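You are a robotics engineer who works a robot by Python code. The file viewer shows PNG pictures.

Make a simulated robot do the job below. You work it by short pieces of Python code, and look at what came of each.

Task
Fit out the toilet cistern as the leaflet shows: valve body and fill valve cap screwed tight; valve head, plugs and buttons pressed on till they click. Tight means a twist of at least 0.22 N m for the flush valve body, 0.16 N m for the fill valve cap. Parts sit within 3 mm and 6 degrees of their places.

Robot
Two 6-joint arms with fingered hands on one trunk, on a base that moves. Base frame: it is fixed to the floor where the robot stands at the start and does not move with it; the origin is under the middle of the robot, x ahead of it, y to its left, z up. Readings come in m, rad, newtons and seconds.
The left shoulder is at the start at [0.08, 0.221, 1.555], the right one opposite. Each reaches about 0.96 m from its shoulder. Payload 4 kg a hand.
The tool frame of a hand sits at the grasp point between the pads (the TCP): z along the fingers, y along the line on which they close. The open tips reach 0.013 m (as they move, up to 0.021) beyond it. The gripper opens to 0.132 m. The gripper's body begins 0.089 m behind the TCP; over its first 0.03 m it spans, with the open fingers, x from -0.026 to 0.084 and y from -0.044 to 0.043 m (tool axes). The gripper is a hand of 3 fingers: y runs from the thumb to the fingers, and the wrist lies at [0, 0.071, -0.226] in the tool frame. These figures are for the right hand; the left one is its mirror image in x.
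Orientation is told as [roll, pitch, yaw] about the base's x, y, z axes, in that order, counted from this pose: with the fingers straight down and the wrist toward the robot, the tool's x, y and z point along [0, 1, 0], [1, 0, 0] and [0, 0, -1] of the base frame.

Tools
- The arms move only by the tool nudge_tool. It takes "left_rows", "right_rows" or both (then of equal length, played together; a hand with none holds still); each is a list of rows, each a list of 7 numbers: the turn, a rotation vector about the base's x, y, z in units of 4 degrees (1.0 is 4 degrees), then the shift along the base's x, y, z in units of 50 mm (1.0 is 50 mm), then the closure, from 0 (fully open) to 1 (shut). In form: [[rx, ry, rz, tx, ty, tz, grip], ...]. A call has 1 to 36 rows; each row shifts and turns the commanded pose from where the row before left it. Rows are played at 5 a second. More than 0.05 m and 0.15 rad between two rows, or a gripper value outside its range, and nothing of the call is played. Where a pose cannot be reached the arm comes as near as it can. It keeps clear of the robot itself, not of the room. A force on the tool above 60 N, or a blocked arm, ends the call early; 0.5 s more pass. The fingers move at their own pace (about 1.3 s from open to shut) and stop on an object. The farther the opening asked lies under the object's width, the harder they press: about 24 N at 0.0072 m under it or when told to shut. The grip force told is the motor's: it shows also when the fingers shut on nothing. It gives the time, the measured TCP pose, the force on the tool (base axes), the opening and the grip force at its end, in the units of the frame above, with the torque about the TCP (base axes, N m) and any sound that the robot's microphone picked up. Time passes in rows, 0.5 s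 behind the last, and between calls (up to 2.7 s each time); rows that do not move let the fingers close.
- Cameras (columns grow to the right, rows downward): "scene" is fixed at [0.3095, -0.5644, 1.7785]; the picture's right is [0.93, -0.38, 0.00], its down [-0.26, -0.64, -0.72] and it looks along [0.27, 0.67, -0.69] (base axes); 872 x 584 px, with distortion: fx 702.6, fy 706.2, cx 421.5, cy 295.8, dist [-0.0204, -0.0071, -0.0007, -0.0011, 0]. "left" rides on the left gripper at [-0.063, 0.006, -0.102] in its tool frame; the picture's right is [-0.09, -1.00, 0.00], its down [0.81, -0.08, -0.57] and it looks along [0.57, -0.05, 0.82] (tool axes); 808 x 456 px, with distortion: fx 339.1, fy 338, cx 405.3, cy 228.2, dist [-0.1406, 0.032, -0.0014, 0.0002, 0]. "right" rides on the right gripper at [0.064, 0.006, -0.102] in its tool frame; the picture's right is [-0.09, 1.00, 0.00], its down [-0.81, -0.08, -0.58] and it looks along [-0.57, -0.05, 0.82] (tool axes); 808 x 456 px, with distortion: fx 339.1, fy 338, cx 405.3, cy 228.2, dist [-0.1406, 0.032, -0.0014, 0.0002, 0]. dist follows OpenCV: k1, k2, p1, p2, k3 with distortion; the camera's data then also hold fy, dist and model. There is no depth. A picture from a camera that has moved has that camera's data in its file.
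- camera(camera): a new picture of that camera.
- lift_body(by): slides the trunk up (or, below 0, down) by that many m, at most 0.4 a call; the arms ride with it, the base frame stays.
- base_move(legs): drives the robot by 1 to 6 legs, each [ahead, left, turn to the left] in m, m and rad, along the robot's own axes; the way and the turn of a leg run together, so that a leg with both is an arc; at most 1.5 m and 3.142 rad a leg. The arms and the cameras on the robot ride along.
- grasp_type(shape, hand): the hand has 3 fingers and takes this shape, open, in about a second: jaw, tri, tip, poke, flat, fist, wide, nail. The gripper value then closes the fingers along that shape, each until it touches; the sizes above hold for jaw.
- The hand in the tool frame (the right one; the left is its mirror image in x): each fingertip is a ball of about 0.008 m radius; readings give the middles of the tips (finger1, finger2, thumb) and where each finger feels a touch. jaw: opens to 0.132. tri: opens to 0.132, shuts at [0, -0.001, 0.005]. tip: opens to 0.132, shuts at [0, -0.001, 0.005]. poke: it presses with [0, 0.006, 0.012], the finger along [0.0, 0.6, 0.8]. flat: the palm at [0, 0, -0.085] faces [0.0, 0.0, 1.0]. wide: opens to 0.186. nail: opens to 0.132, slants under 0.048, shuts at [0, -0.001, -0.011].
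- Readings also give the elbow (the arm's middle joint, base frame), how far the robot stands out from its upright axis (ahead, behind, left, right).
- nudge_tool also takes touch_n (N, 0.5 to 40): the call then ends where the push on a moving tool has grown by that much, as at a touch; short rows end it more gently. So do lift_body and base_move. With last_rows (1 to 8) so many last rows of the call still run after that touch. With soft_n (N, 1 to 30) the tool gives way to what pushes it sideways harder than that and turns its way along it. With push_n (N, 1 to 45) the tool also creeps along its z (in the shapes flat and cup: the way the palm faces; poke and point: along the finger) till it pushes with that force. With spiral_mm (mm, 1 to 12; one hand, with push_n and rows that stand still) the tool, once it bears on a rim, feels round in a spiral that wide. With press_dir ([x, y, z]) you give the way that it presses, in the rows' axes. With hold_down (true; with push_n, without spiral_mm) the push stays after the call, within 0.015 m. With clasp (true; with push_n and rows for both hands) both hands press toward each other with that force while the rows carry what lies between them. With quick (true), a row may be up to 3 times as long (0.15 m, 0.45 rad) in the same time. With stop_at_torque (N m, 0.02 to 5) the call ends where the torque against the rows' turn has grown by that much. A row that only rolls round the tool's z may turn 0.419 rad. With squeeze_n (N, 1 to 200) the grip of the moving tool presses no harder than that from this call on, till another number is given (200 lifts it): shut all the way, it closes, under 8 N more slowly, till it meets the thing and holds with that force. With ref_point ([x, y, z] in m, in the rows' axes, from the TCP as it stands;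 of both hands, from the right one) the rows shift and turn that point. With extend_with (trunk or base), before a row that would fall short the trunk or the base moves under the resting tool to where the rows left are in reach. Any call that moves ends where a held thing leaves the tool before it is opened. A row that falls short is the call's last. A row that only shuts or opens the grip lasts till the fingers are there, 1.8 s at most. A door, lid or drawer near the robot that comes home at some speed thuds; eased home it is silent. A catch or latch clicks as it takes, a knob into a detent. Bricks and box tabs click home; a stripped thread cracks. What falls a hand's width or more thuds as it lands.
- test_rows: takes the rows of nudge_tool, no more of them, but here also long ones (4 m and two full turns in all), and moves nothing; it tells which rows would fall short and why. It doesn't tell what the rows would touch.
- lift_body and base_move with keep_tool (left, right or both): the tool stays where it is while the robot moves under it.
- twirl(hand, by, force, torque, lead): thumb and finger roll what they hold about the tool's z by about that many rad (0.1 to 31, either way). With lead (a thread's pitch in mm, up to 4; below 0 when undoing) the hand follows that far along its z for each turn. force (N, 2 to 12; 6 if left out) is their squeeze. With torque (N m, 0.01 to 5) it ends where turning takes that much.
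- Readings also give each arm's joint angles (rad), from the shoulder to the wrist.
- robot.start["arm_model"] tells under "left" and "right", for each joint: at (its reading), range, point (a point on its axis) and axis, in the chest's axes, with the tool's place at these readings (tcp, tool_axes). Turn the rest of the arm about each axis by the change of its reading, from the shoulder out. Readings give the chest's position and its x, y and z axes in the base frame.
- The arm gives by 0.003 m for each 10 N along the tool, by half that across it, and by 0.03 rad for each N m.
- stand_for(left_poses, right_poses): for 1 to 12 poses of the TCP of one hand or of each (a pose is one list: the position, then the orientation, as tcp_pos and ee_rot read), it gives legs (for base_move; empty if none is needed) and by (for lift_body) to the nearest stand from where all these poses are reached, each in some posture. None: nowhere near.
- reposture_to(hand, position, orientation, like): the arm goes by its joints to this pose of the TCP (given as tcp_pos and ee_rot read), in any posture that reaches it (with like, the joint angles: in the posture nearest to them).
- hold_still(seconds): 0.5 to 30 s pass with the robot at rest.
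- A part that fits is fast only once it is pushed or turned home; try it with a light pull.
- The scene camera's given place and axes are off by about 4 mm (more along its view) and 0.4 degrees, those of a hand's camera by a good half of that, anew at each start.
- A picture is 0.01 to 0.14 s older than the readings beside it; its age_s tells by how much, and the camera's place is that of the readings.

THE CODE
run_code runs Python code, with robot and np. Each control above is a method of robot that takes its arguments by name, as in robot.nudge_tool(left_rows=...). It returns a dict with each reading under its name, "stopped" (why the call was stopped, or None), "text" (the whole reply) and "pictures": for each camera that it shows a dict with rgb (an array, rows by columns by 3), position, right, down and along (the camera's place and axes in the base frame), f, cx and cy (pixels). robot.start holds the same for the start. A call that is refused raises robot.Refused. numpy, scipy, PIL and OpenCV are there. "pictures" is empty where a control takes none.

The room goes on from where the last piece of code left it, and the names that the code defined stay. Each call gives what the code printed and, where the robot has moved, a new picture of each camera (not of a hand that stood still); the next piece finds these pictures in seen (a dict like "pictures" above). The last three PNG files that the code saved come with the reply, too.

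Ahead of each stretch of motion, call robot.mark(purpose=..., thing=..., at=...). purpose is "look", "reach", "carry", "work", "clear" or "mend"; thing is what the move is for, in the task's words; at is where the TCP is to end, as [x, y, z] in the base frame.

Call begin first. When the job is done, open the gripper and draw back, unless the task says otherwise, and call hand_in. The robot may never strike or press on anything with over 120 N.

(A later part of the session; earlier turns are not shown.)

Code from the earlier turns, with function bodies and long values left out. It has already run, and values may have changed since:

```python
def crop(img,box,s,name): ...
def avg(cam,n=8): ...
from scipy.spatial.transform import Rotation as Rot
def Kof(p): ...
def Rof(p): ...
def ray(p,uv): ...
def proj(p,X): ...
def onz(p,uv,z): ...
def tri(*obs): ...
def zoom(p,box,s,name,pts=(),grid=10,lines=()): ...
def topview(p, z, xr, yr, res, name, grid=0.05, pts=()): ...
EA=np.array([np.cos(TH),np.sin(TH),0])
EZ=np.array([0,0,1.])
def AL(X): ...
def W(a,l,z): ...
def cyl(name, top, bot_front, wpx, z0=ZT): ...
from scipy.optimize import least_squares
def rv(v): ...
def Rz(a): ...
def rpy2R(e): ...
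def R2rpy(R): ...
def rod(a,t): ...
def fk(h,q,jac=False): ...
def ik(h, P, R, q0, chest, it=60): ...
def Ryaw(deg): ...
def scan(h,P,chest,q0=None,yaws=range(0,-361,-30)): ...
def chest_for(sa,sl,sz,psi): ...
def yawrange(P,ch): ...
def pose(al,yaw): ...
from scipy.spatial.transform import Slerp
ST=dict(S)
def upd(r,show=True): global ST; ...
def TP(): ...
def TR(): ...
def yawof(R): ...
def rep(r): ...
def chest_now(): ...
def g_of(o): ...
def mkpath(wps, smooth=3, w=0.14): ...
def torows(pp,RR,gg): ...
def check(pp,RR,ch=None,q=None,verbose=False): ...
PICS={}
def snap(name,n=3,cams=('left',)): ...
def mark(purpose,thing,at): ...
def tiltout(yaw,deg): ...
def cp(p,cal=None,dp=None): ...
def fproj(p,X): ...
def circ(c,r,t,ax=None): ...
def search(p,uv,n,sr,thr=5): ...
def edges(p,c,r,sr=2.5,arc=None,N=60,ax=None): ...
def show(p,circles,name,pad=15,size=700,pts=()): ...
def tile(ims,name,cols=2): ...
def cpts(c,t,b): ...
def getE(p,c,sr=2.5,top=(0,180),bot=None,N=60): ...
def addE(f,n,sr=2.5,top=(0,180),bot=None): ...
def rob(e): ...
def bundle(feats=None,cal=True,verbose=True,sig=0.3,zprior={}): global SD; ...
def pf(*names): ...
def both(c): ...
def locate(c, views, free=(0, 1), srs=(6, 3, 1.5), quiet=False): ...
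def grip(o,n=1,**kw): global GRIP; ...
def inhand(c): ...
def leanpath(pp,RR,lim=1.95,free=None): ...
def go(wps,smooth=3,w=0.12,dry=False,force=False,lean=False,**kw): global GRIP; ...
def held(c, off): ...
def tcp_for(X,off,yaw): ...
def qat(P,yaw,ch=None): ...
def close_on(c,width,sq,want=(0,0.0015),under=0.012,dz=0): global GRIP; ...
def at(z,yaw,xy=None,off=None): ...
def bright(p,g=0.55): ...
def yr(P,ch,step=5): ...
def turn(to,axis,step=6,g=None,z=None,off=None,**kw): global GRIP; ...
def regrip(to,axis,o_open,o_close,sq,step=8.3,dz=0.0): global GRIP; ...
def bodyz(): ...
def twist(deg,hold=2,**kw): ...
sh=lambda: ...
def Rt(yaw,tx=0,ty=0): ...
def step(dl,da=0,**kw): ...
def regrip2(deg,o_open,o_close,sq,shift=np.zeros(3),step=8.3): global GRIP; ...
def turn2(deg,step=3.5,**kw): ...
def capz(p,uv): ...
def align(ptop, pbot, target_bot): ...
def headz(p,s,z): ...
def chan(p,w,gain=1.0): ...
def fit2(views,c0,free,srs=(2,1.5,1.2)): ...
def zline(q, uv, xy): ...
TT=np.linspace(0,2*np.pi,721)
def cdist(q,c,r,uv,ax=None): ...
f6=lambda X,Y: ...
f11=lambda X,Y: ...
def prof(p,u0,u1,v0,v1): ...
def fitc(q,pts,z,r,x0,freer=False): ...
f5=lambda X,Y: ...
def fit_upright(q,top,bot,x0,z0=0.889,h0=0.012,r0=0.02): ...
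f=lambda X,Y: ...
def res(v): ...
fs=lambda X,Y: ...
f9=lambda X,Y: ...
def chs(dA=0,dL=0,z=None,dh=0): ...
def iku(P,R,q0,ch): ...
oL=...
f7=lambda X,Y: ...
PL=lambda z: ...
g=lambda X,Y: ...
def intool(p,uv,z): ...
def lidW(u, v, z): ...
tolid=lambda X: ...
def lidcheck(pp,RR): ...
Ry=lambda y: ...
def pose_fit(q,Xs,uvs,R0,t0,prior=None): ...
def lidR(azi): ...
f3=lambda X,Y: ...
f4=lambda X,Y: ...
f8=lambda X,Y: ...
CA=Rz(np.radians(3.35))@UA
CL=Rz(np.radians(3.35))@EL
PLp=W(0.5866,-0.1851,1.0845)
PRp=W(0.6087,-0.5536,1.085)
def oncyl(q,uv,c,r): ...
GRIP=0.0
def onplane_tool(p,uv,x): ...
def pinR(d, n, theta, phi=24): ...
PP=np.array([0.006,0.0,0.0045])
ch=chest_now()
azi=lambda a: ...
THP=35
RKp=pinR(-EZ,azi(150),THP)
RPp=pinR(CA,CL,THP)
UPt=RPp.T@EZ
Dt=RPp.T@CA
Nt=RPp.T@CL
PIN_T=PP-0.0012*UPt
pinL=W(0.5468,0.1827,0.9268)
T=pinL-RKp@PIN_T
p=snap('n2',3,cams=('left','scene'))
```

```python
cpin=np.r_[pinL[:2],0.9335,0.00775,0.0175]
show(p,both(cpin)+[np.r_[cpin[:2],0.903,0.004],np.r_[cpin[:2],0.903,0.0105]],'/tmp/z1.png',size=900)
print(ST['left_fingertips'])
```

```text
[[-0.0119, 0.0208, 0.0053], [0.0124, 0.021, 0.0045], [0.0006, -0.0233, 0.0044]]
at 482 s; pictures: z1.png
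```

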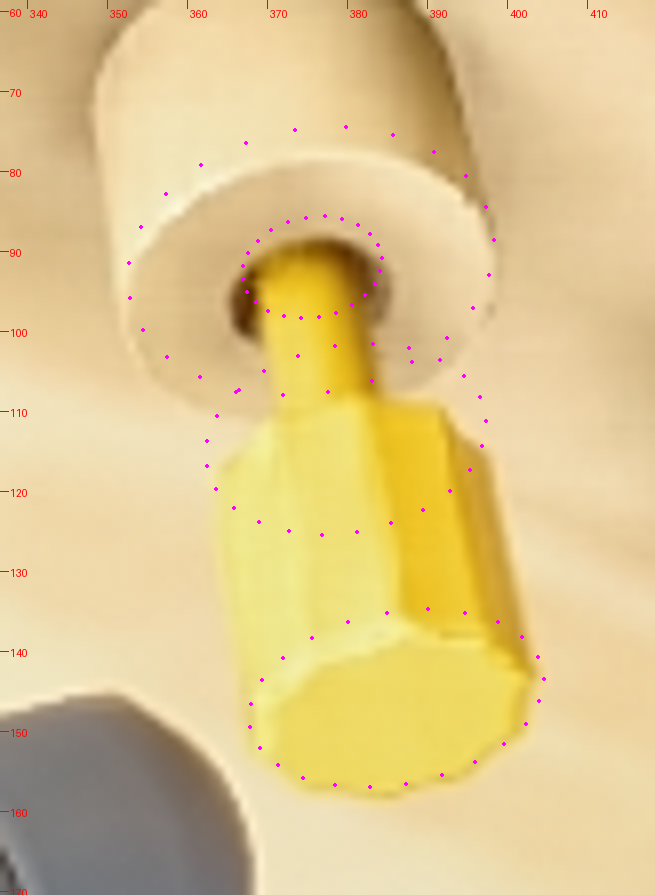

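```python
obsA=(cp(p),(386.2,147.8)); obsAh=(cp(p),(375.4,95.5))
pinL=W(0.5463,0.1817,0.927); T=pinL-RKp@PIN_T
go([(T+[0,0,0.012],RKp,None,0.014),(T,RKp,None,0.006)],smooth=1,touch_n=2)
p=snap('n3',3)
cpin=np.r_[pinL[:2],0.9335,0.00775,0.015]
show(p,both(cpin)+[np.r_[cpin[:2],0.903,0.004],np.r_[cpin[:2],0.903,0.0105]],'/tmp/z1.png',size=1000,pad=35)
```

```text
rows 5 bad [] qmin [ 1.35  0.2   0.    1.15  1.   -1.86  1.86] qmax [ 1.36  0.22  0.    1.31  1.02 -1.79  1.97] elbow zmin 1.197
t 484.4 stop None | AL [0.5525 0.1868 0.9281] rp 32.7 13.3 yaw 129.9 F [0.2, -0.1, -0.9] M [0.0, 0.0, -0.02] open 0.0259 gf 0.0 q [ 1.35  0.22  0.    1.16  1.   -1.79  1.86] chz 1.5564
   > left joints allow a turn about the tool's z of: [0.349, -1.047]
at 484 s; pictures: scene, left, z1.png
```

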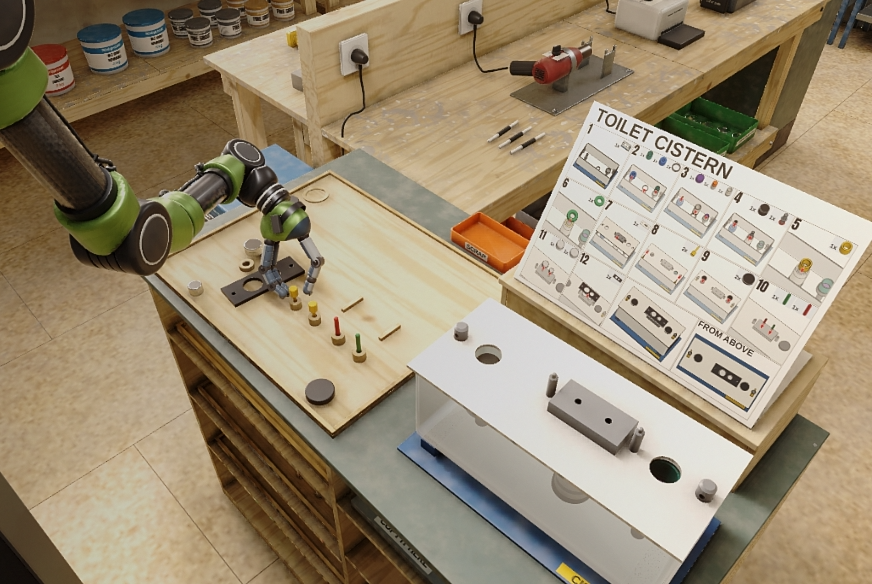

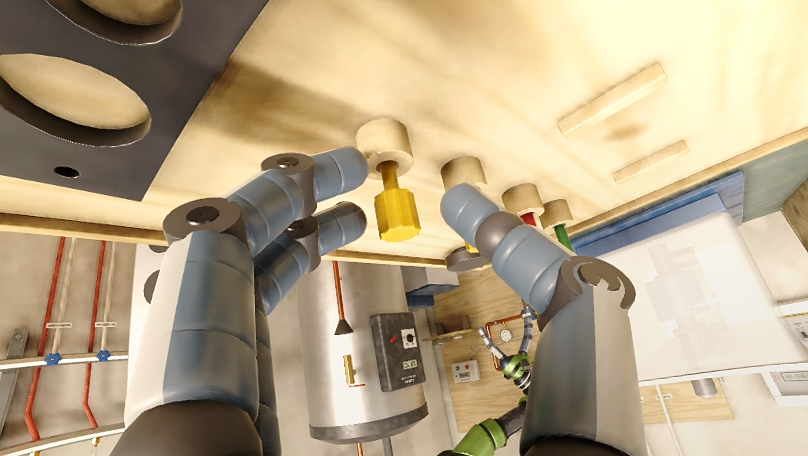

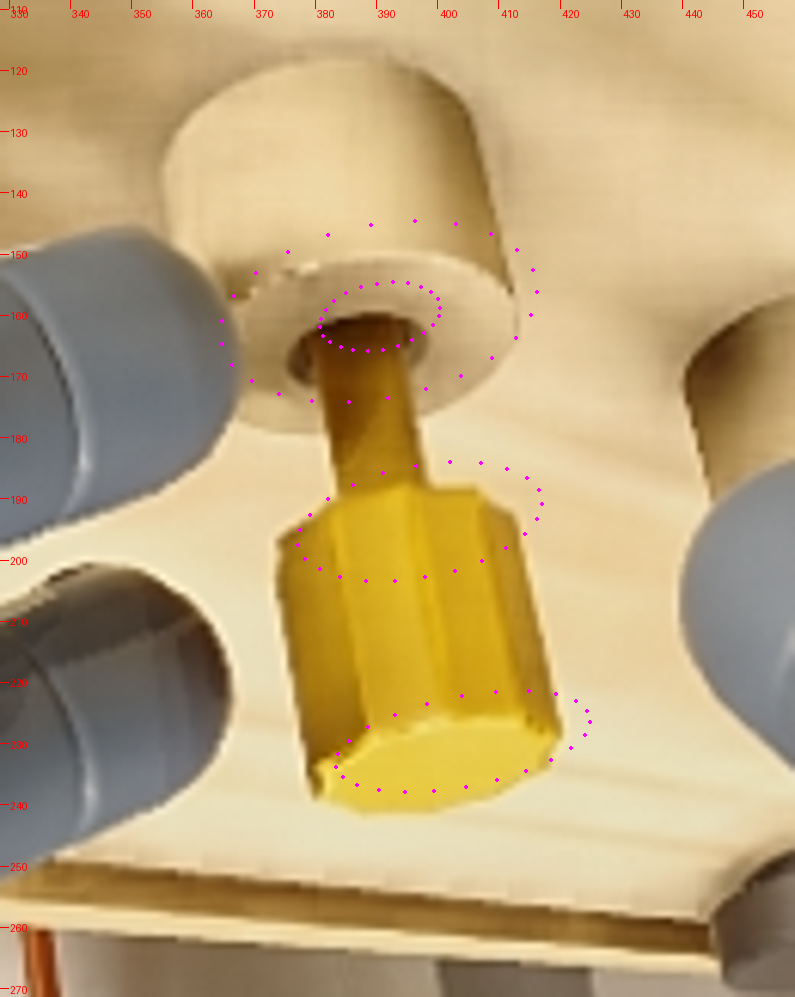

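```python
q=cp(p)
X,e=tri(obsA,(q,(399.8,233.4))); print('top',AL(X),e)
Xh,e=tri(obsAh,(q,(387,165.8))); print('holder',AL(Xh),e)
for z in (0.9335,0.935): 
    Y=onz(q,(399.8,233.4),z); print(z,AL(Y), 'in (up,n,d):',(np.array([UPt,Nt,Dt])@(inhand(Y)-PP)*1e3).round(1))
print('tri',(np.array([UPt,Nt,Dt])@(inhand(X)-PP)*1e3).round(1))
ch_=fit_upright(q,[(412.8,160),(392,149.5),(386,179.3)],[(384,118.2),(355,137),(405,127)],Xh,h0=.015,r0=.0105)
print((np.array([UPt,Nt,Dt])@(inhand(ch_)-PP)*1e3).round(1))
ch2=fit_upright(obsA[0],[(398.5,92),(351.8,97),(376,78.3)],[(348.2,72),(372,54),(393,68)],Xh,h0=.015,r0=.0105)
tips=np.array(ST['left_fingertips']); print(tips, (np.array([UPt,Nt,Dt])@((tips[1]+tips[2])/2-PP)*1e3).round(1))
```

```text
top [0.5476 0.1848 0.9356] [array([-1.7,  0.3]), array([ 1.9, -0.3])]
holder [0.548  0.1853 0.9076] [array([-1.3,  0.2]), array([ 1.4, -0.2])]
0.9335 [0.5432 0.181  0.9335] in (up,n,d): [-2.6  2.7 -5.9]
0.935 [0.546  0.1841 0.935 ] in (up,n,d): [ 1.4  1.8 -7.4]
tri [ 2.8  0.8 -8. ]
fit [0.5438 0.182  0.9042] d 21.8 h 15.2 rms 0.10
[-1.4  2.5 23.4]
fit [0.5458 0.1822 0.9044] d 21.5 h 15.4 rms 0.04
[[-0.0119  0.0208  0.0053]
 [ 0.0124  0.021   0.0045]
 [ 0.0006 -0.0233  0.0044]] [-0.7 -0.8 -0.6]
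at 484 s; pictures: none, as the robot has not moved
```

```python
d=TR()@(0.0026*Nt)
GRIP0=GRIP; GRIP=g_of(0.003)
upd(robot.nudge_tool(left_rows=[[0,0,0,*map(float,d/0.05),GRIP0],[0,0,0,0,0,0,GRIP]],squeeze_n=12)); print(ST['left_fingertips'])
p=snap('n4',2)
mark('carry','pin',np.r_[PLp[:2],1.073]-0.02*CA)
go([(TP()+[0,0,0.03],None,None,0.01)],smooth=1); print(ST['left_fingertips'])
p=snap('n5',3,cams=('left','scene'))
tile([zoom(PICS[k],(320,100,480,260),5,None) for k in ('n4','n5')],'/tmp/z1.png')
```

```text
t 486.1 stop None | AL [0.5507 0.1878 0.9283] rp 32.7 13.3 yaw 129.9 F [0.1, 0.2, 0.2] M [-0.03, 0.02, 0.0] open 0.0108 gf 8.5 q [ 1.36  0.22  0.    1.16  1.   -1.79  1.86] chz 1.5564
   > left_touch: [[-0.0047, 0.0052, 0.0049], [0.0094, 0.0096, 0.0044], [0.0017, -0.0045, 0.0028]]
   > left joints allow a turn about the tool's z of: [0.349, -1.047]
[[-0.0122, 0.0084, 0.0033], [0.0117, 0.0151, 0.0049], [0.0001, -0.0101, 0.0014]]
rows 3 bad [] qmin [ 1.36  0.2   0.    1.16  0.99 -1.84  1.86] qmax [ 1.36  0.22  0.    1.28  1.01 -1.79  1.95] elbow zmin 1.197
t 487.3 stop None | AL [0.5508 0.1876 0.9587] rp 32.6 13.8 yaw 129.9 F [-0.8, 0.2, -0.1] M [-0.03, 0.03, 0.0] open 0.0109 gf 8.7 q [ 1.36  0.19  0.    1.29  1.02 -1.84  1.94] chz 1.5564
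   > left_touch: [[-0.0053, 0.0057, 0.0052], [0.0088, 0.0107, 0.0036], [0.0014, -0.0038, 0.0028]]
   > left joints allow a turn about the tool's z of: [0.175, -1.047]
[[-0.0122, 0.0084, 0.0033], [0.0117, 0.0151, 0.0049], [-0.0005, -0.0112, 0.0028]]
at 487 s; pictures: scene, left, z1.png
```

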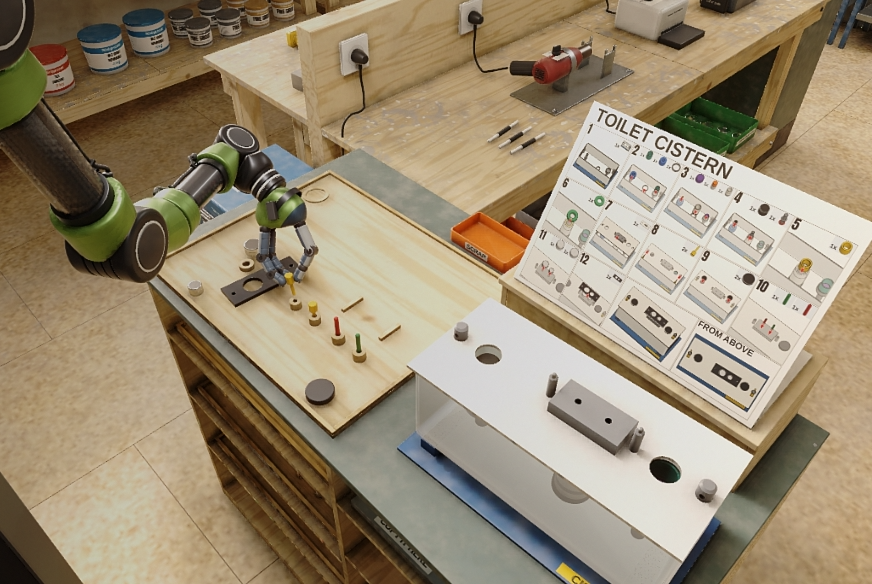

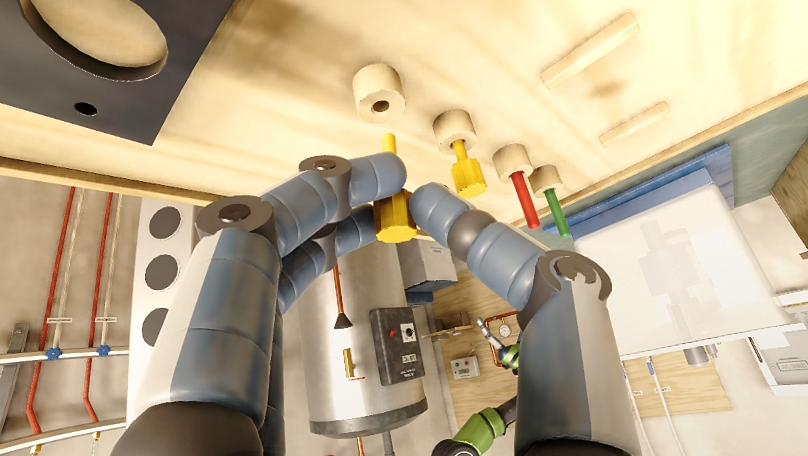

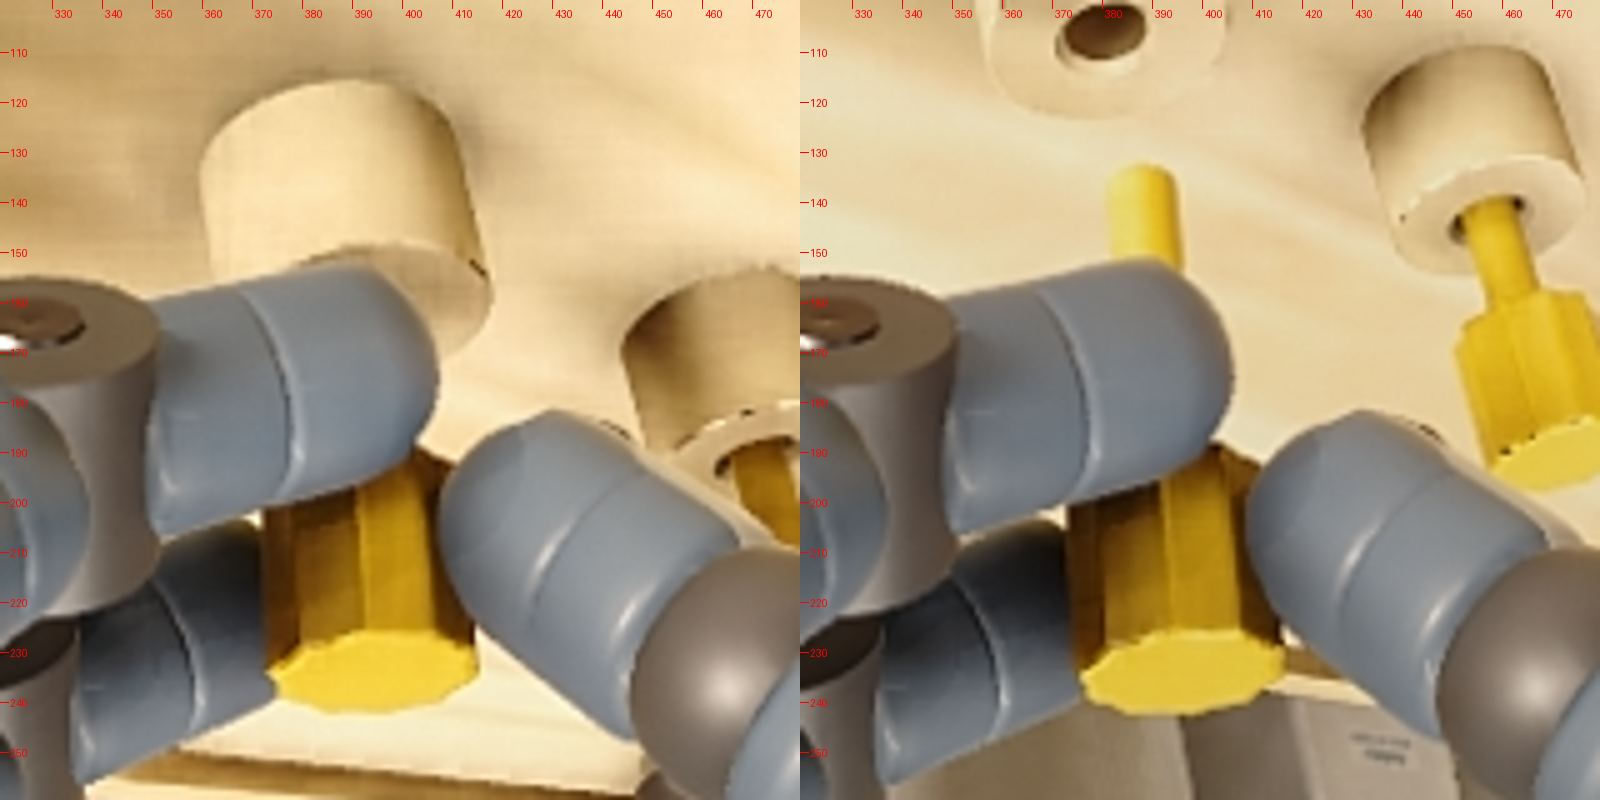

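```python
def toolcam(p):
    q=dict(cp(p)); R=p['R']
    q['position']=R.T@(np.array(q['position'])-p['tcp'])
    for k in ('right','down','along'): q[k]=R.T@np.array(q[k])
    return q
B=np.array([UPt,Nt,Dt])
def pinfit(p,top,tipedge,tips,extra=None,Lp=0.0447,toppts=()):
    q=toolcam(p)
    def res(v):
        T=v[:3]; d=Dt+v[3]*UPt+v[4]*Nt; d/=np.linalg.norm(d); E=T+(Lp-0.0007)*d
        u=np.array(q['position'])-E; u-=d*(u@d); u/=np.linalg.norm(u)
        r=[*((fproj(q,T[None])[0]-top)/0.5),*((fproj(q,(E+0.0025*u)[None])[0]-tipedge)/0.6)]
        for b in tips:
            w=b-T; s=w@d; rad=np.linalg.norm(w-s*d); dist=np.hypot(rad-0.0076,max(0,s-0.015)); r.append((dist-0.0072)/0.0007)
        if len(toppts): r+=list(cdist(q,T,0.0076,toppts,d)/0.7)
        if extra: r+=list(extra(T,d))
        return np.array(r)
    s=least_squares(res,[*(PP-0.0064*Dt),0,0],x_scale=[1e-3]*3+[.02,.02]); v=s.x; d=Dt+v[3]*UPt+v[4]*Nt; d/=np.linalg.norm(d)
    cov=np.linalg.inv(s.jac.T@s.jac)
    print('top (up,n,d)',(B@(v[:3]-PP)*1e3).round(1),'tilt up,n',np.degrees(v[3:]).round(1),'+-',np.degrees(np.sqrt(np.diag(cov))[3:]).round(1),'res',s.fun.round(1)); return v[:3],d
f=lambda X,Y:(320+(X-800)/5-.5,100+Y/5-.5)
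tips=np.array([[-0.0122,0.0084,0.0033],[0.0117,0.0151,0.0049],[-0.0002,-0.0107,0.0021]])
PT,PD=pinfit(p,f(1181,672),f(1143,163),tips,toppts=[f(1079,690),f(1287,662),f(1190,630),f(1175,715)])
print('balls rel. axis (up,n,d from top)',[(B@(b-PT)*1e3).round(1) for b in tips])
```

```text
top (up,n,d) [ 4.5  3.1 -8. ] tilt up,n [-4.1 -5.2] +- [0.7 0.4] res [ 0.1  0.6  0.1  0.  -0.5 -0.8 -0.1 -0.1 -0.2 -0.4  0.5]
balls rel. axis (up,n,d from top) [array([12.6, -2.8, 18.5]), array([-4. , 13.1,  8.8]), array([ -2.1, -15.3,   6.8])]
at 487 s; pictures: none, as the robot has not moved
```

```python
def frameR(a_t,b_t,a_w,b_w):
    def F(a,b):
        a=np.array(a,float)/np.linalg.norm(a); b=np.array(b,float)-a*np.dot(a,b); b/=np.linalg.norm(b); return np.c_[a,b,np.cross(a,b)]
    return F(a_w,b_w)@F(a_t,b_t).T
def pinpose(PT,PD,tips,tipW,down=2.0):
    dw=CA*np.cos(np.radians(down))-EZ*np.sin(np.radians(down))
    R=frameR(PD,tips[1]-tips[2],dw,CL); return np.array(tipW)-R@(PT+0.0447*PD),R
HL=np.r_[PLp[:2],1.0722]-0.0096*CA; HR=np.r_[PRp[:2],1.0722]-0.0096*CA
Ph,Rh=pinpose(PT,PD,tips,HL-0.012*CA+[0,0,0.007])
print(AL(Ph),AL(Rh[:,2]),[((Rh@(b-PT))[2]*1e3).round(1) for b in tips])
Rm=Slerp([0,1],Rot.from_matrix([TR(),Rh]))
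WP=[(W(0.545,0.15,1.02),Rm(0.15).as_matrix(),None,0.03),(W(0.53,0.0,1.10),Rm(0.6).as_matrix(),None,0.035),(W(0.515,-0.14,1.11),Rm(0.95).as_matrix(),None,0.035),(Ph-0.008*CA+[0,0,0.012],Rh,None,0.025),(Ph,Rh,None,0.008)]
pp,RR,gg=go(WP,dry=True,w=0.12); check(pp,RR,verbose=True)
r=robot.test_rows(left_rows=torows(pp,RR,gg)); print(r['text'][:600])
```

```text
[ 0.5285 -0.1935  1.0833] [ 0.8282  0.1581 -0.5377] [np.float64(13.1), np.float64(-2.8), np.float64(-2.8)]
rows 21 bad [] qmin [-0.29 -0.34  0.    1.28 -0.33 -1.86  1.82] qmax [ 1.36  0.2   0.    2.35  1.02 -1.06  2.06] elbow zmin 1.180
max turn 0.117
rows 21 bad [] qmin [-0.29 -0.34  0.    1.28 -0.33 -1.86  1.82] qmax [ 1.36  0.2   0.    2.35  1.02 -1.06  2.06] elbow zmin 1.180
[[ 1.36  0.2   0.    1.28  1.02 -1.84  1.94]
 [ 1.35  0.17  0.    1.35  1.02 -1.85  1.95]
 [ 1.32  0.12  0.    1.48  1.02 -1.86  1.96]
 [ 1.27  0.05  0.    1.66  1.01 -1.86  1.97]
 [ 1.22 -0.01  0.    1.8   0.99 -1.85  1.96]
 [ 1.15 -0.06  0.    1.92  0.95 -1.82  1.93]
 [ 1.07 -0.12  0.    2.03  0.9  -1.77  1.9 ]
 [ 0.98 -0.17  0.    2.12  0.85 -1.71  1.87]
 [ 0.88 -0.22  0.    2.2   0.78 -1.65  1.85]
 [ 0.76 -0.26  0.    2.27  0.69 -1.58  1.83]
 [ 0.63 -0.3   0.    2.32  0.59 -1.5   1.82]
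 [ 0.49 -0.32  0.    2.35  0.48 -1.41  1.83]
 [ 0.33 -0.34  0.    2.35  0.35 -1.32  1.86]
 [ 0.18 -0.34  0.    2.34  0.2  -1.25  1.9 ]
 [ 0.03 -0.33  0.    2.3   0.05 -1.19  1.94]
 [-0.1  -0.31  0.    2.26 -0.09 -1.16  1.98]
 [-0.2  -0.28  0.    2.2  -0.22 -1.13  2.01]
 [-0.26 -0.23  0.    2.13 -0.28 -1.12  2.04]
 [-0.29 -0.2   0.    2.07 -0.32 -1.1   2.05]
 [-0.29 -0.18  0.    2.03 -0.33 -1.08  2.06]
 [-0.29 -0.17  0.    2.01 -0.33 -1.07  2.06]
 [-0.28 -0.17  0.    2.   -0.33 -1.06  2.06]]
every row is in reach
left fingertips at the last pose, as now bent (base frame): [[0.57, 0.022, 1.093], [0.554, 0.032, 1.077], [0.567, 0.007, 1.076]]
at 487 s; pictures: scene
```

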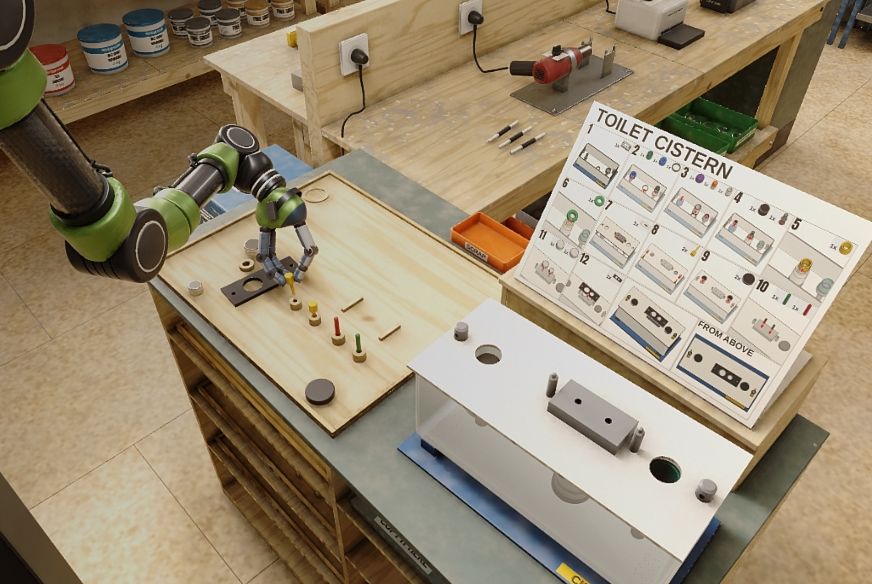

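```python
Ph,Rh=pinpose(PT,PD,tips,HL-0.012*CA+[0,0,0.005],down=4.0)
Rm=Slerp([0,1],Rot.from_matrix([TR(),Rh]))
WP=[(W(0.545,0.15,1.02),Rm(0.15).as_matrix(),None,0.03),(W(0.53,0.0,1.10),Rm(0.6).as_matrix(),None,0.035),(W(0.515,-0.14,1.11),Rm(0.95).as_matrix(),None,0.035),(Ph-0.008*CA+[0,0,0.012],Rh,None,0.025),(Ph,Rh,None,0.008)]
r=go(WP,w=0.12); print(ST['left_fingertips'])
p=snap('n6',4,cams=('left','scene'))
tile([zoom(p,(330,60,480,260),5,None),zoom(PICS['n6_scene'],(405,305,485,385),12.5,None)],'/tmp/z1.png')
```

```text
rows 21 bad [] qmin [-0.28 -0.33  0.    1.28 -0.29 -1.87  1.83] qmax [ 1.36  0.2   0.    2.35  1.02 -1.09  2.04] elbow zmin 1.180
t 491.9 stop None | AL [ 0.5275 -0.1937  1.0812] rp -52.0 -23.1 yaw 84.0 F [-0.1, 0.5, 0.2] M [-0.01, -0.01, 0.02] open 0.0082 gf 11.8 q [-0.27 -0.17  0.    2.02 -0.29 -1.08  2.05] chz 1.5579
   > left_touch: [[-0.0062, 0.0054, 0.0066], [0.0084, 0.0094, 0.0036], [0.0024, -0.0046, 0.003]]
   > left joints allow a turn about the tool's z of: [1.396, -0.524]
[[-0.0126, 0.0068, 0.0029], [0.0121, 0.0139, 0.0042], [-0.0005, -0.0112, 0.0028]]
at 492 s; pictures: scene, left, z1.png
```

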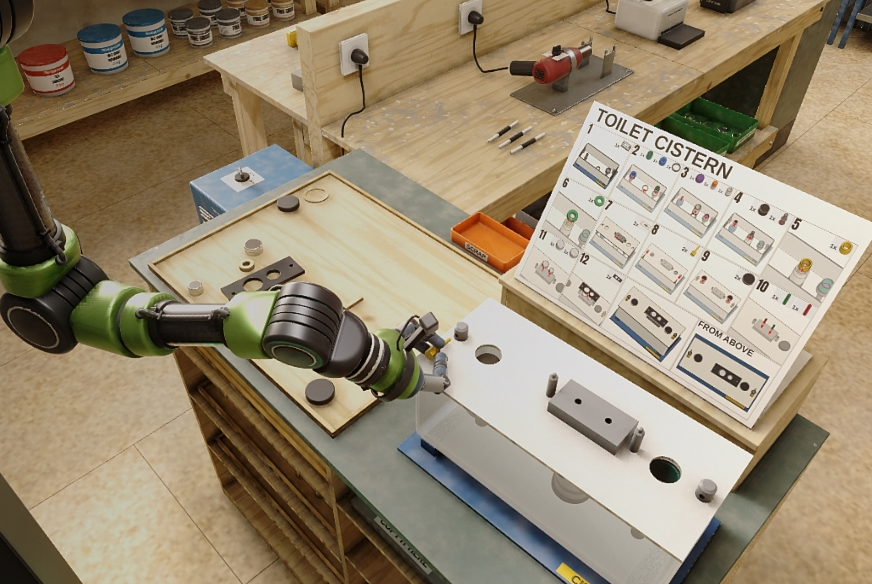

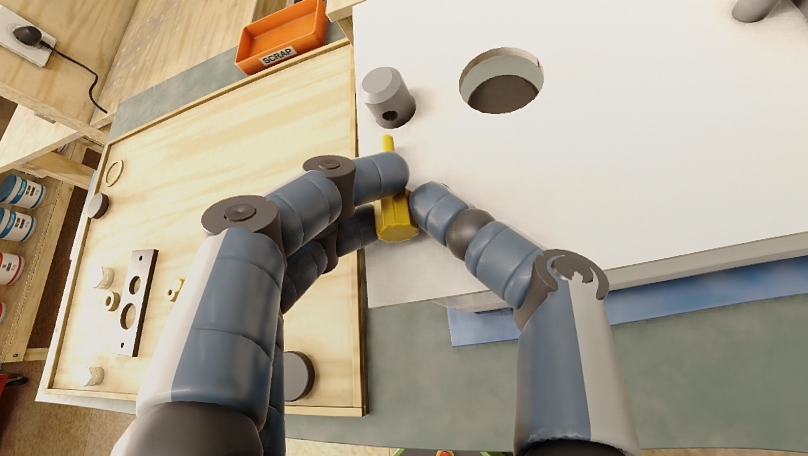

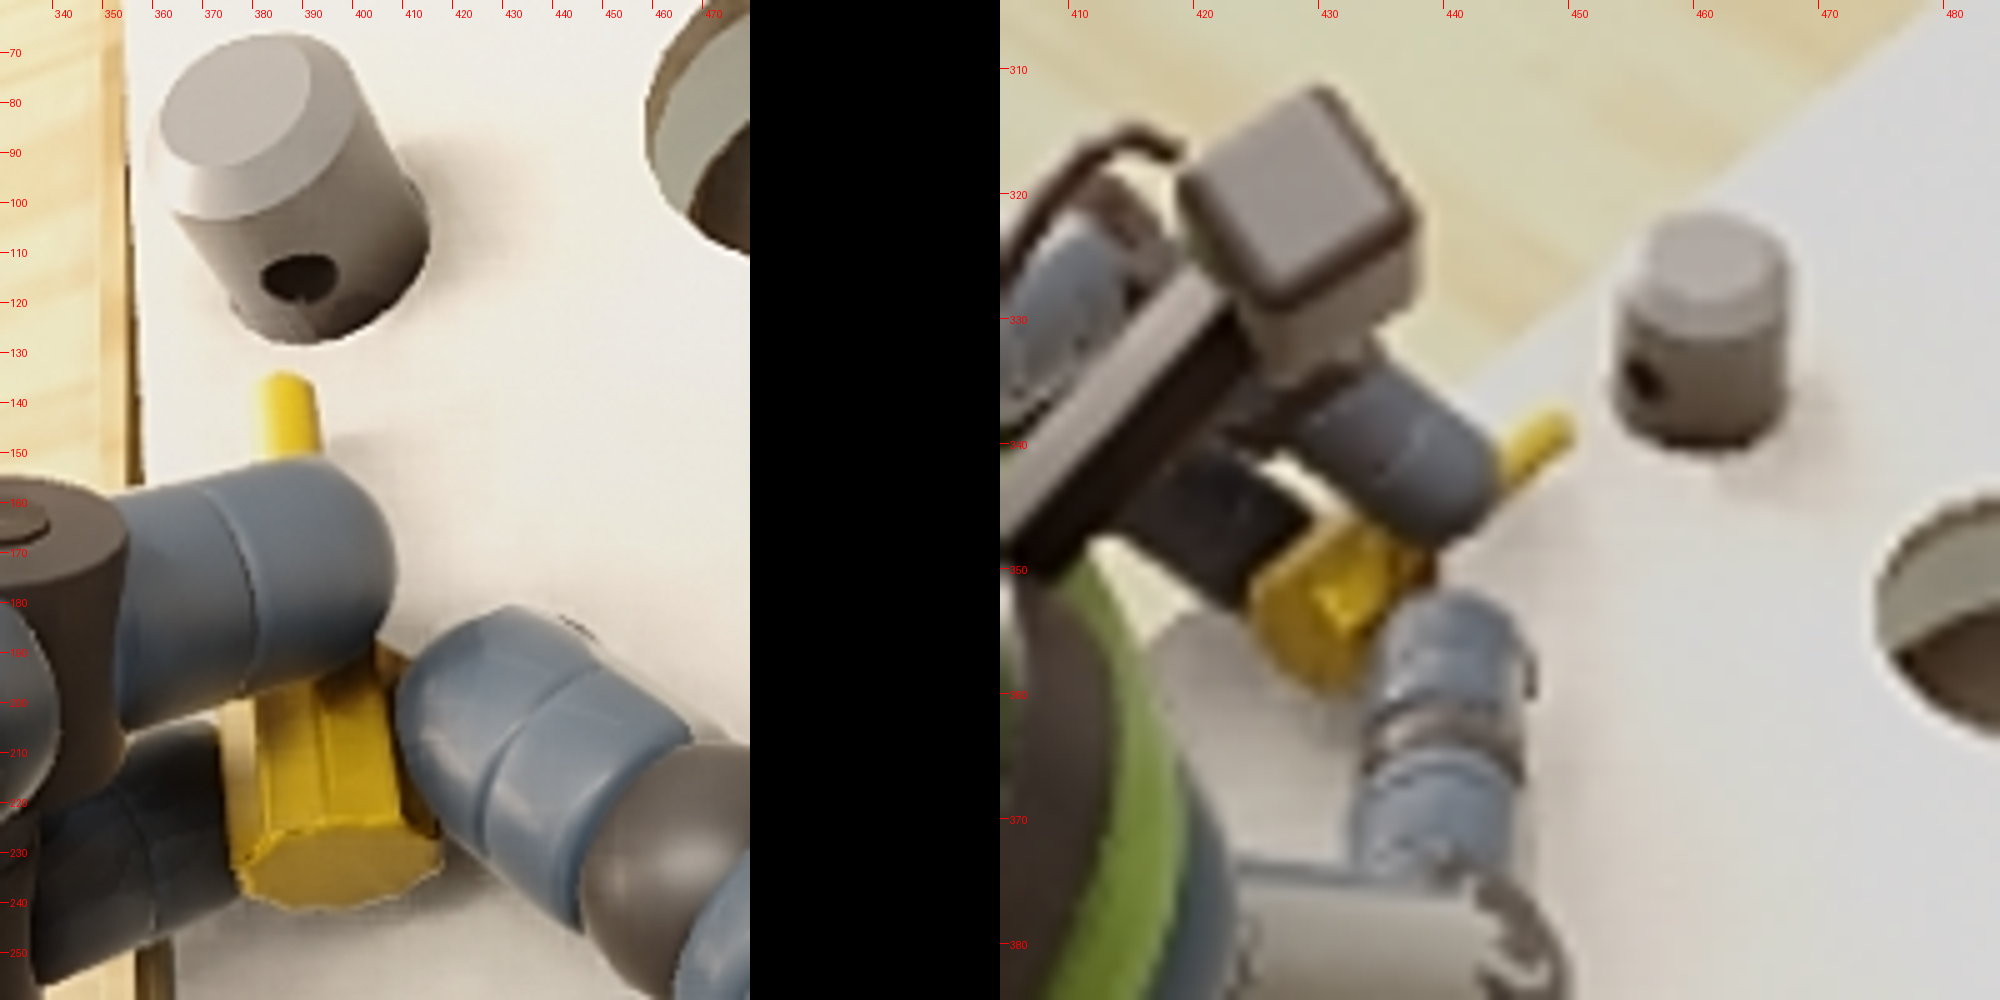

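```python
CB=np.array([CA,CL,EZ])
def pinvs(p,ps,hole_h,hole_s,head_h,tip_h,tip_s,shaft_s=(),head_s=None,Lp=0.0447,hole0=None,toppts=()):
    q=dict(cp(p)); q2=cp(ps); Hh,e=tri((q,hole_h),(q2,hole_s))
    # slide the hand camera so that both rays meet in the hole
    d=ray(q,hole_h); o=np.array(q['position']); X1=o+d*((Hh-o)@d); d2=ray(q2,hole_s); o2=np.array(q2['position']); X2=o2+d2*((Hh-o2)@d2)
    q['position']=o+X2-X1; Hh=X2
    def ext(qq,E,dv):
        e1=np.cross(dv,EZ); e1/=np.linalg.norm(e1); e2=np.cross(dv,e1); t=TT[::10]; ring=np.outer(np.cos(t),e1)+np.outer(np.sin(t),e2)
        U=fproj(qq,np.vstack([E+0.002*ring,E-0.0007*dv+0.0027*ring])); c=fproj(qq,np.array([E,E-0.01*dv])); a=c[0]-c[1]; a/=np.linalg.norm(a)
        return c[0]+a*((U-c[0])@a).max(),a,c[0]
    def res(v):
        E=v[:3]; dv=CA+v[3]*CL+v[4]*EZ; dv/=np.linalg.norm(dv); T=E-Lp*dv
        r=[*((fproj(q,T[None])[0]-head_h)/0.6),*((ext(q,E,dv)[0]-tip_h)/0.5)]
        e,a,c=ext(q2,E,dv); r+=[*((e-tip_s)/0.3)]
        for s_ in shaft_s: r.append(((s_[0]-c[0])*a[1]-(s_[1]-c[1])*a[0])/0.25)
        if head_s is not None: r+=[*((fproj(q2,T[None])[0]-head_s)/0.6)]
        if len(toppts): r+=list(cdist(q,T,0.0076,toppts,dv)/0.8)
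        return np.array(r)
    s=least_squares(res,[*(Hh-0.01*CA),0,0],x_scale=[1e-3]*3+[.02,.02]); v=s.x; cov=np.sqrt(np.diag(np.linalg.inv(s.jac.T@s.jac)))
    print('hole',AL(Hh),'cam slid',((X2-X1)*1e3).round(1),'| tip - hole (A,L,z) mm',(CB@(v[:3]-Hh)*1e3).round(1),'+-',(cov[:3]*1e3).round(1),'slant L,z deg',np.degrees(v[3:]).round(1),'+-',np.degrees(cov[3:]).round(1),'res',s.fun.round(1))
    dv=CA+v[3]*CL+v[4]*EZ; return v[:3]-Hh,dv/np.linalg.norm(dv),v[:3]-(X2-X1)
f=lambda X,Y:(330+X/5-.5,60+Y/5-.5); fs=lambda X,Y:(405+(X-1000)/12.5-.5,305+Y/12.5-.5)
dE,dv,Ew=pinvs(p,PICS['n6_scene'],f(300,278),fs(1643,380),f(339,868),f(283,372),fs(1570,420),shaft_s=[fs(1505,468)],head_s=fs(1312,632),toppts=[f(236,885),f(444,858),f(350,827),f(330,910)])
X,e=tri((cp(p),f(235,100)),(cp(PICS['n6_scene']),fs(1706,257))); print('post top',AL(X),e)
```

```text
hole [ 0.5698 -0.1919  1.0819] cam slid [-0.5 -0.5 -0.7] | tip - hole (A,L,z) mm [-6.   4.5 -5.5] +- [0.4 0.5 0.7] slant L,z deg [ 3.5 -6.2] +- [0.3 0.8] res [-0.1  1.3 -2.1  0.5  3.7 -1.   3.   1.3 -0.4 -1.3 -0.6 -1.7 -2. ]
post top [ 0.5803 -0.1906  1.093 ] [array([0.4, 0.3]), array([-0. , -0.1])]
at 492 s; pictures: none, as the robot has not moved
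```

```python
qs=cp(PICS['n6_scene']); ZL=1.0635
b2c=locate([*(PLp-0.0498*CL)[:2],ZL,0.0183,0.003],[(PICS['n6_scene'],dict(top=(0,180)))],free=(0,1,3),srs=(2,1.5))
b1c=locate([*(PRp+0.0498*CL)[:2],ZL,0.0183,0.003],[(PICS['n6_scene'],dict(top=(0,180)))],free=(0,1,3),srs=(2,1.5))
bh=locate(b2c,[(p,dict(top=(0,180)))],free=(0,1,2),srs=(8,4,2,1.2))
ptop=np.r_[onz(qs,oL[0][1],1.0848),0.007,0.01]
th_=locate(ptop,[(p,dict(top=(0,180)))],free=(0,1,3),srs=(8,4,2,1.2))
tile([show(p,[bh],None),show(p,[th_],None),show(PICS['n6_scene'],[b2c],None),show(PICS['n6_scene'],[b1c],None)],'/tmp/z1.png')
print(AL(ptop[:3]))
```

```text
loc [ 0.5891 -0.2352  1.0635] d 36.8 h 3.0 n 60 med 0.12
loc [ 0.6056 -0.504   1.0635] d 36.7 h 3.0 n 59 med 0.12
loc [ 0.5898 -0.2369  1.0654] d 36.8 h 3.0 n 59 med 0.14
loc [ 0.5889 -0.187   1.0848] d 13.8 h 10.0 n 58 med 0.11
[ 0.5861 -0.1853  1.0848]
at 492 s; pictures: z1.png
```

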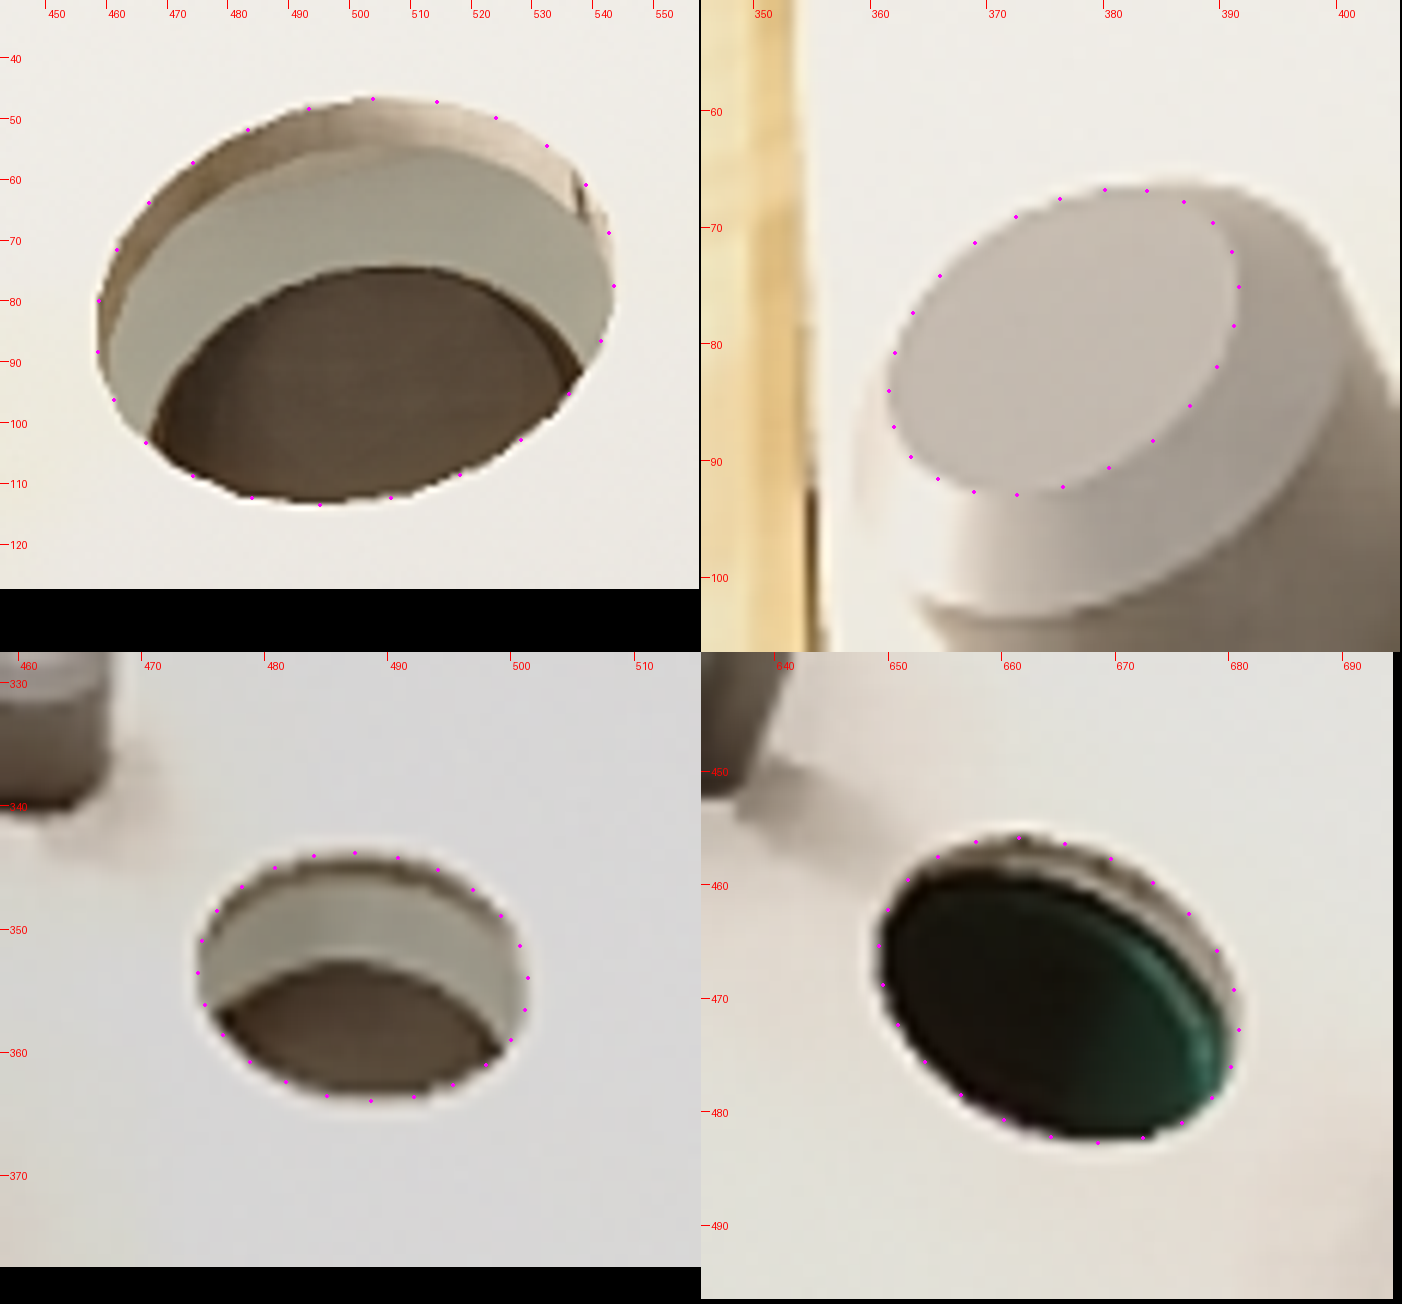

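```python
def pinvs2(p,ps,bS,ptopS,hole_h,hole_s,head_h,tip_h,tip_s,tips,shaft_s=(),head_s=None,Lp=0.0447,toppts=()):
    q2=cp(ps); bh=locate(bS,[(p,dict(top=(0,180)))],free=(0,1,2),srs=(8,4,2,1.2),quiet=True)
    t0=ptopS.copy(); t0[:3]+=bh[:3]-bS[:3]; th=locate(t0,[(p,dict(top=(0,180)))],free=(0,1,3),srs=(5,2,1.2),quiet=True)
    off=th[:3]-ptopS[:3]; q=dict(cp(p)); q['position']=np.array(q['position'])-off
    Hh=oncyl(q,hole_h,ptopS,0.0094); Hs=oncyl(q2,hole_s,ptopS,0.0094); print('off',(CB@off*1e3).round(1),'hole hand',AL(Hh),'scene',AL(Hs))
    balls=[p['tcp']-off+p['R']@b for b in tips]
    def ext(qq,E,dv):
        e1=np.cross(dv,EZ); e1/=np.linalg.norm(e1); e2=np.cross(dv,e1); t=TT[::10]; ring=np.outer(np.cos(t),e1)+np.outer(np.sin(t),e2)
        U=fproj(qq,np.vstack([E+0.002*ring,E-0.0007*dv+0.0027*ring])); c=fproj(qq,np.array([E,E-0.01*dv])); a=c[0]-c[1]; a/=np.linalg.norm(a)
        return c[0]+a*((U-c[0])@a).max(),a,c[0]
    def res(v,use_s=1):
        E=v[:3]; dv=CA+v[3]*CL+v[4]*EZ; dv/=np.linalg.norm(dv); T=E-v[5]*dv
        r=[*((fproj(q,T[None])[0]-head_h)/0.6),*((ext(q,E,dv)[0]-tip_h)/0.5),(v[5]-Lp)/0.0005]
        if tip_s is not None:
            e,a,c=ext(q2,E,dv); r+=[*((e-tip_s)/0.4*use_s)]
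            for s_ in shaft_s: r.append(((s_[0]-c[0])*a[1]-(s_[1]-c[1])*a[0])/0.35*use_s)
        if head_s is not None: r+=[*((fproj(q2,T[None])[0]-head_s)/0.8*use_s)]
        if len(toppts): r+=list(cdist(q,T,0.0076,toppts,dv)/0.8)
        for b in balls:
            w=b-T; s=w@dv; rad=np.linalg.norm(w-s*dv); r.append((np.hypot(rad-0.0076,max(0,s-0.015))-0.0070)/0.0008)
        return np.array(r)
    for use in (0,1):
        s=least_squares(res,[*(Hh-0.01*CA),0,0,Lp],x_scale=[1e-3]*3+[.02,.02,1e-3],args=(use,)); v=s.x; cov=np.sqrt(np.diag(np.linalg.inv(s.jac.T@s.jac)))
        print('scene' if use else 'hand ','tip - hole (A,L,z) mm',(CB@(v[:3]-Hh)*1e3).round(1),'+-',(cov[:3]*1e3).round(1),'slant L,z deg',np.degrees(v[3:5]).round(1),'+-',np.degrees(cov[3:5]).round(1),'Lp %.1f'%(v[5]*1e3),'res',s.fun.round(1))
    print('ball z over lid',[round((b[2]-ZL)*1e3,1) for b in balls])
    dv=CA+v[3]*CL+v[4]*EZ; return v[:3]-Hh,dv/np.linalg.norm(dv),v[:3]+off
tips=np.array(ST['left_fingertips'])
dE,dv,Ew=pinvs2(p,PICS['n6_scene'],b2c,ptop,f(300,278),fs(1643,380),f(339,868),f(283,372),fs(1570,420),tips,shaft_s=[fs(1505,468)],head_s=fs(1312,632),toppts=[f(236,885),f(444,858),f(350,827),f(330,910)])
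```

```text
off [ 0.7 -2.5  1.9] hole hand [ 0.5767 -0.1859  1.072 ] scene [ 0.5767 -0.1856  1.0721]
hand  tip - hole (A,L,z) mm [-11.3   2.1   0.7] +- [0.4 0.5 0.7] slant L,z deg [ 2.1 -3.5] +- [0.4 0.9] Lp 44.6 res [-0.2  0.6 -0.1 -0.1 -0.2  0.  -0.   0.  -0.   0.   0.   0.5 -0.4  0.2  0.6  0.5 -1.7]
scene tip - hole (A,L,z) mm [-11.4   2.1   0.7] +- [0.3 0.4 0.7] slant L,z deg [ 2.1 -3.6] +- [0.4 0.9] Lp 44.6 res [-0.2  0.5 -0.1  0.1 -0.3  0.3 -0.7  0.4 -0.9  0.3  0.   0.4 -0.5  0.1  0.5  0.5 -1.7]
ball z over lid [np.float64(25.9), np.float64(10.1), np.float64(10.1)]
at 492 s; pictures: none, as the robot has not moved
```

```python
def about(point,Q,shift):  # hand pose after turning by Q about a point and shifting
    return np.array(point)+shift+Q@(TP()-np.array(point)),Q@TR()
Q=Rz(np.radians(-2.0))
P1,R1=about(Ew,Q,CB.T@np.array([0.0088,-0.0021,0.0]))
r=go([(P1,R1,None,0.004)],smooth=1,touch_n=2.5)
p=snap('n7',3,cams=('left','scene'))
tile([zoom(p,(350,75,450,195),8,None),zoom(PICS['n7_scene'],(420,305,485,370),14,None)],'/tmp/z1.png')
```

```text
rows 3 bad [] qmin [-0.27 -0.17  0.    2.01 -0.29 -1.08  1.97] qmax [-0.23 -0.17  0.    2.01 -0.24 -1.06  2.05] elbow zmin 1.182
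t 493.0 stop None | AL [ 0.5368 -0.1934  1.082 ] rp -52.0 -23.4 yaw 82.0 F [-0.3, 0.4, -1.1] M [-0.03, -0.03, -0.02] open 0.0087 gf 11.6 q [-0.23 -0.17  0.    2.02 -0.24 -1.07  1.97] chz 1.5579
   > left_touch: [[-0.0053, 0.0051, 0.0055], [0.0084, 0.01, 0.004], [0.0024, -0.0048, 0.0026]]
   > left joints allow a turn about the tool's z of: [1.396, -0.698]
at 493 s; pictures: scene, left, z1.png
```

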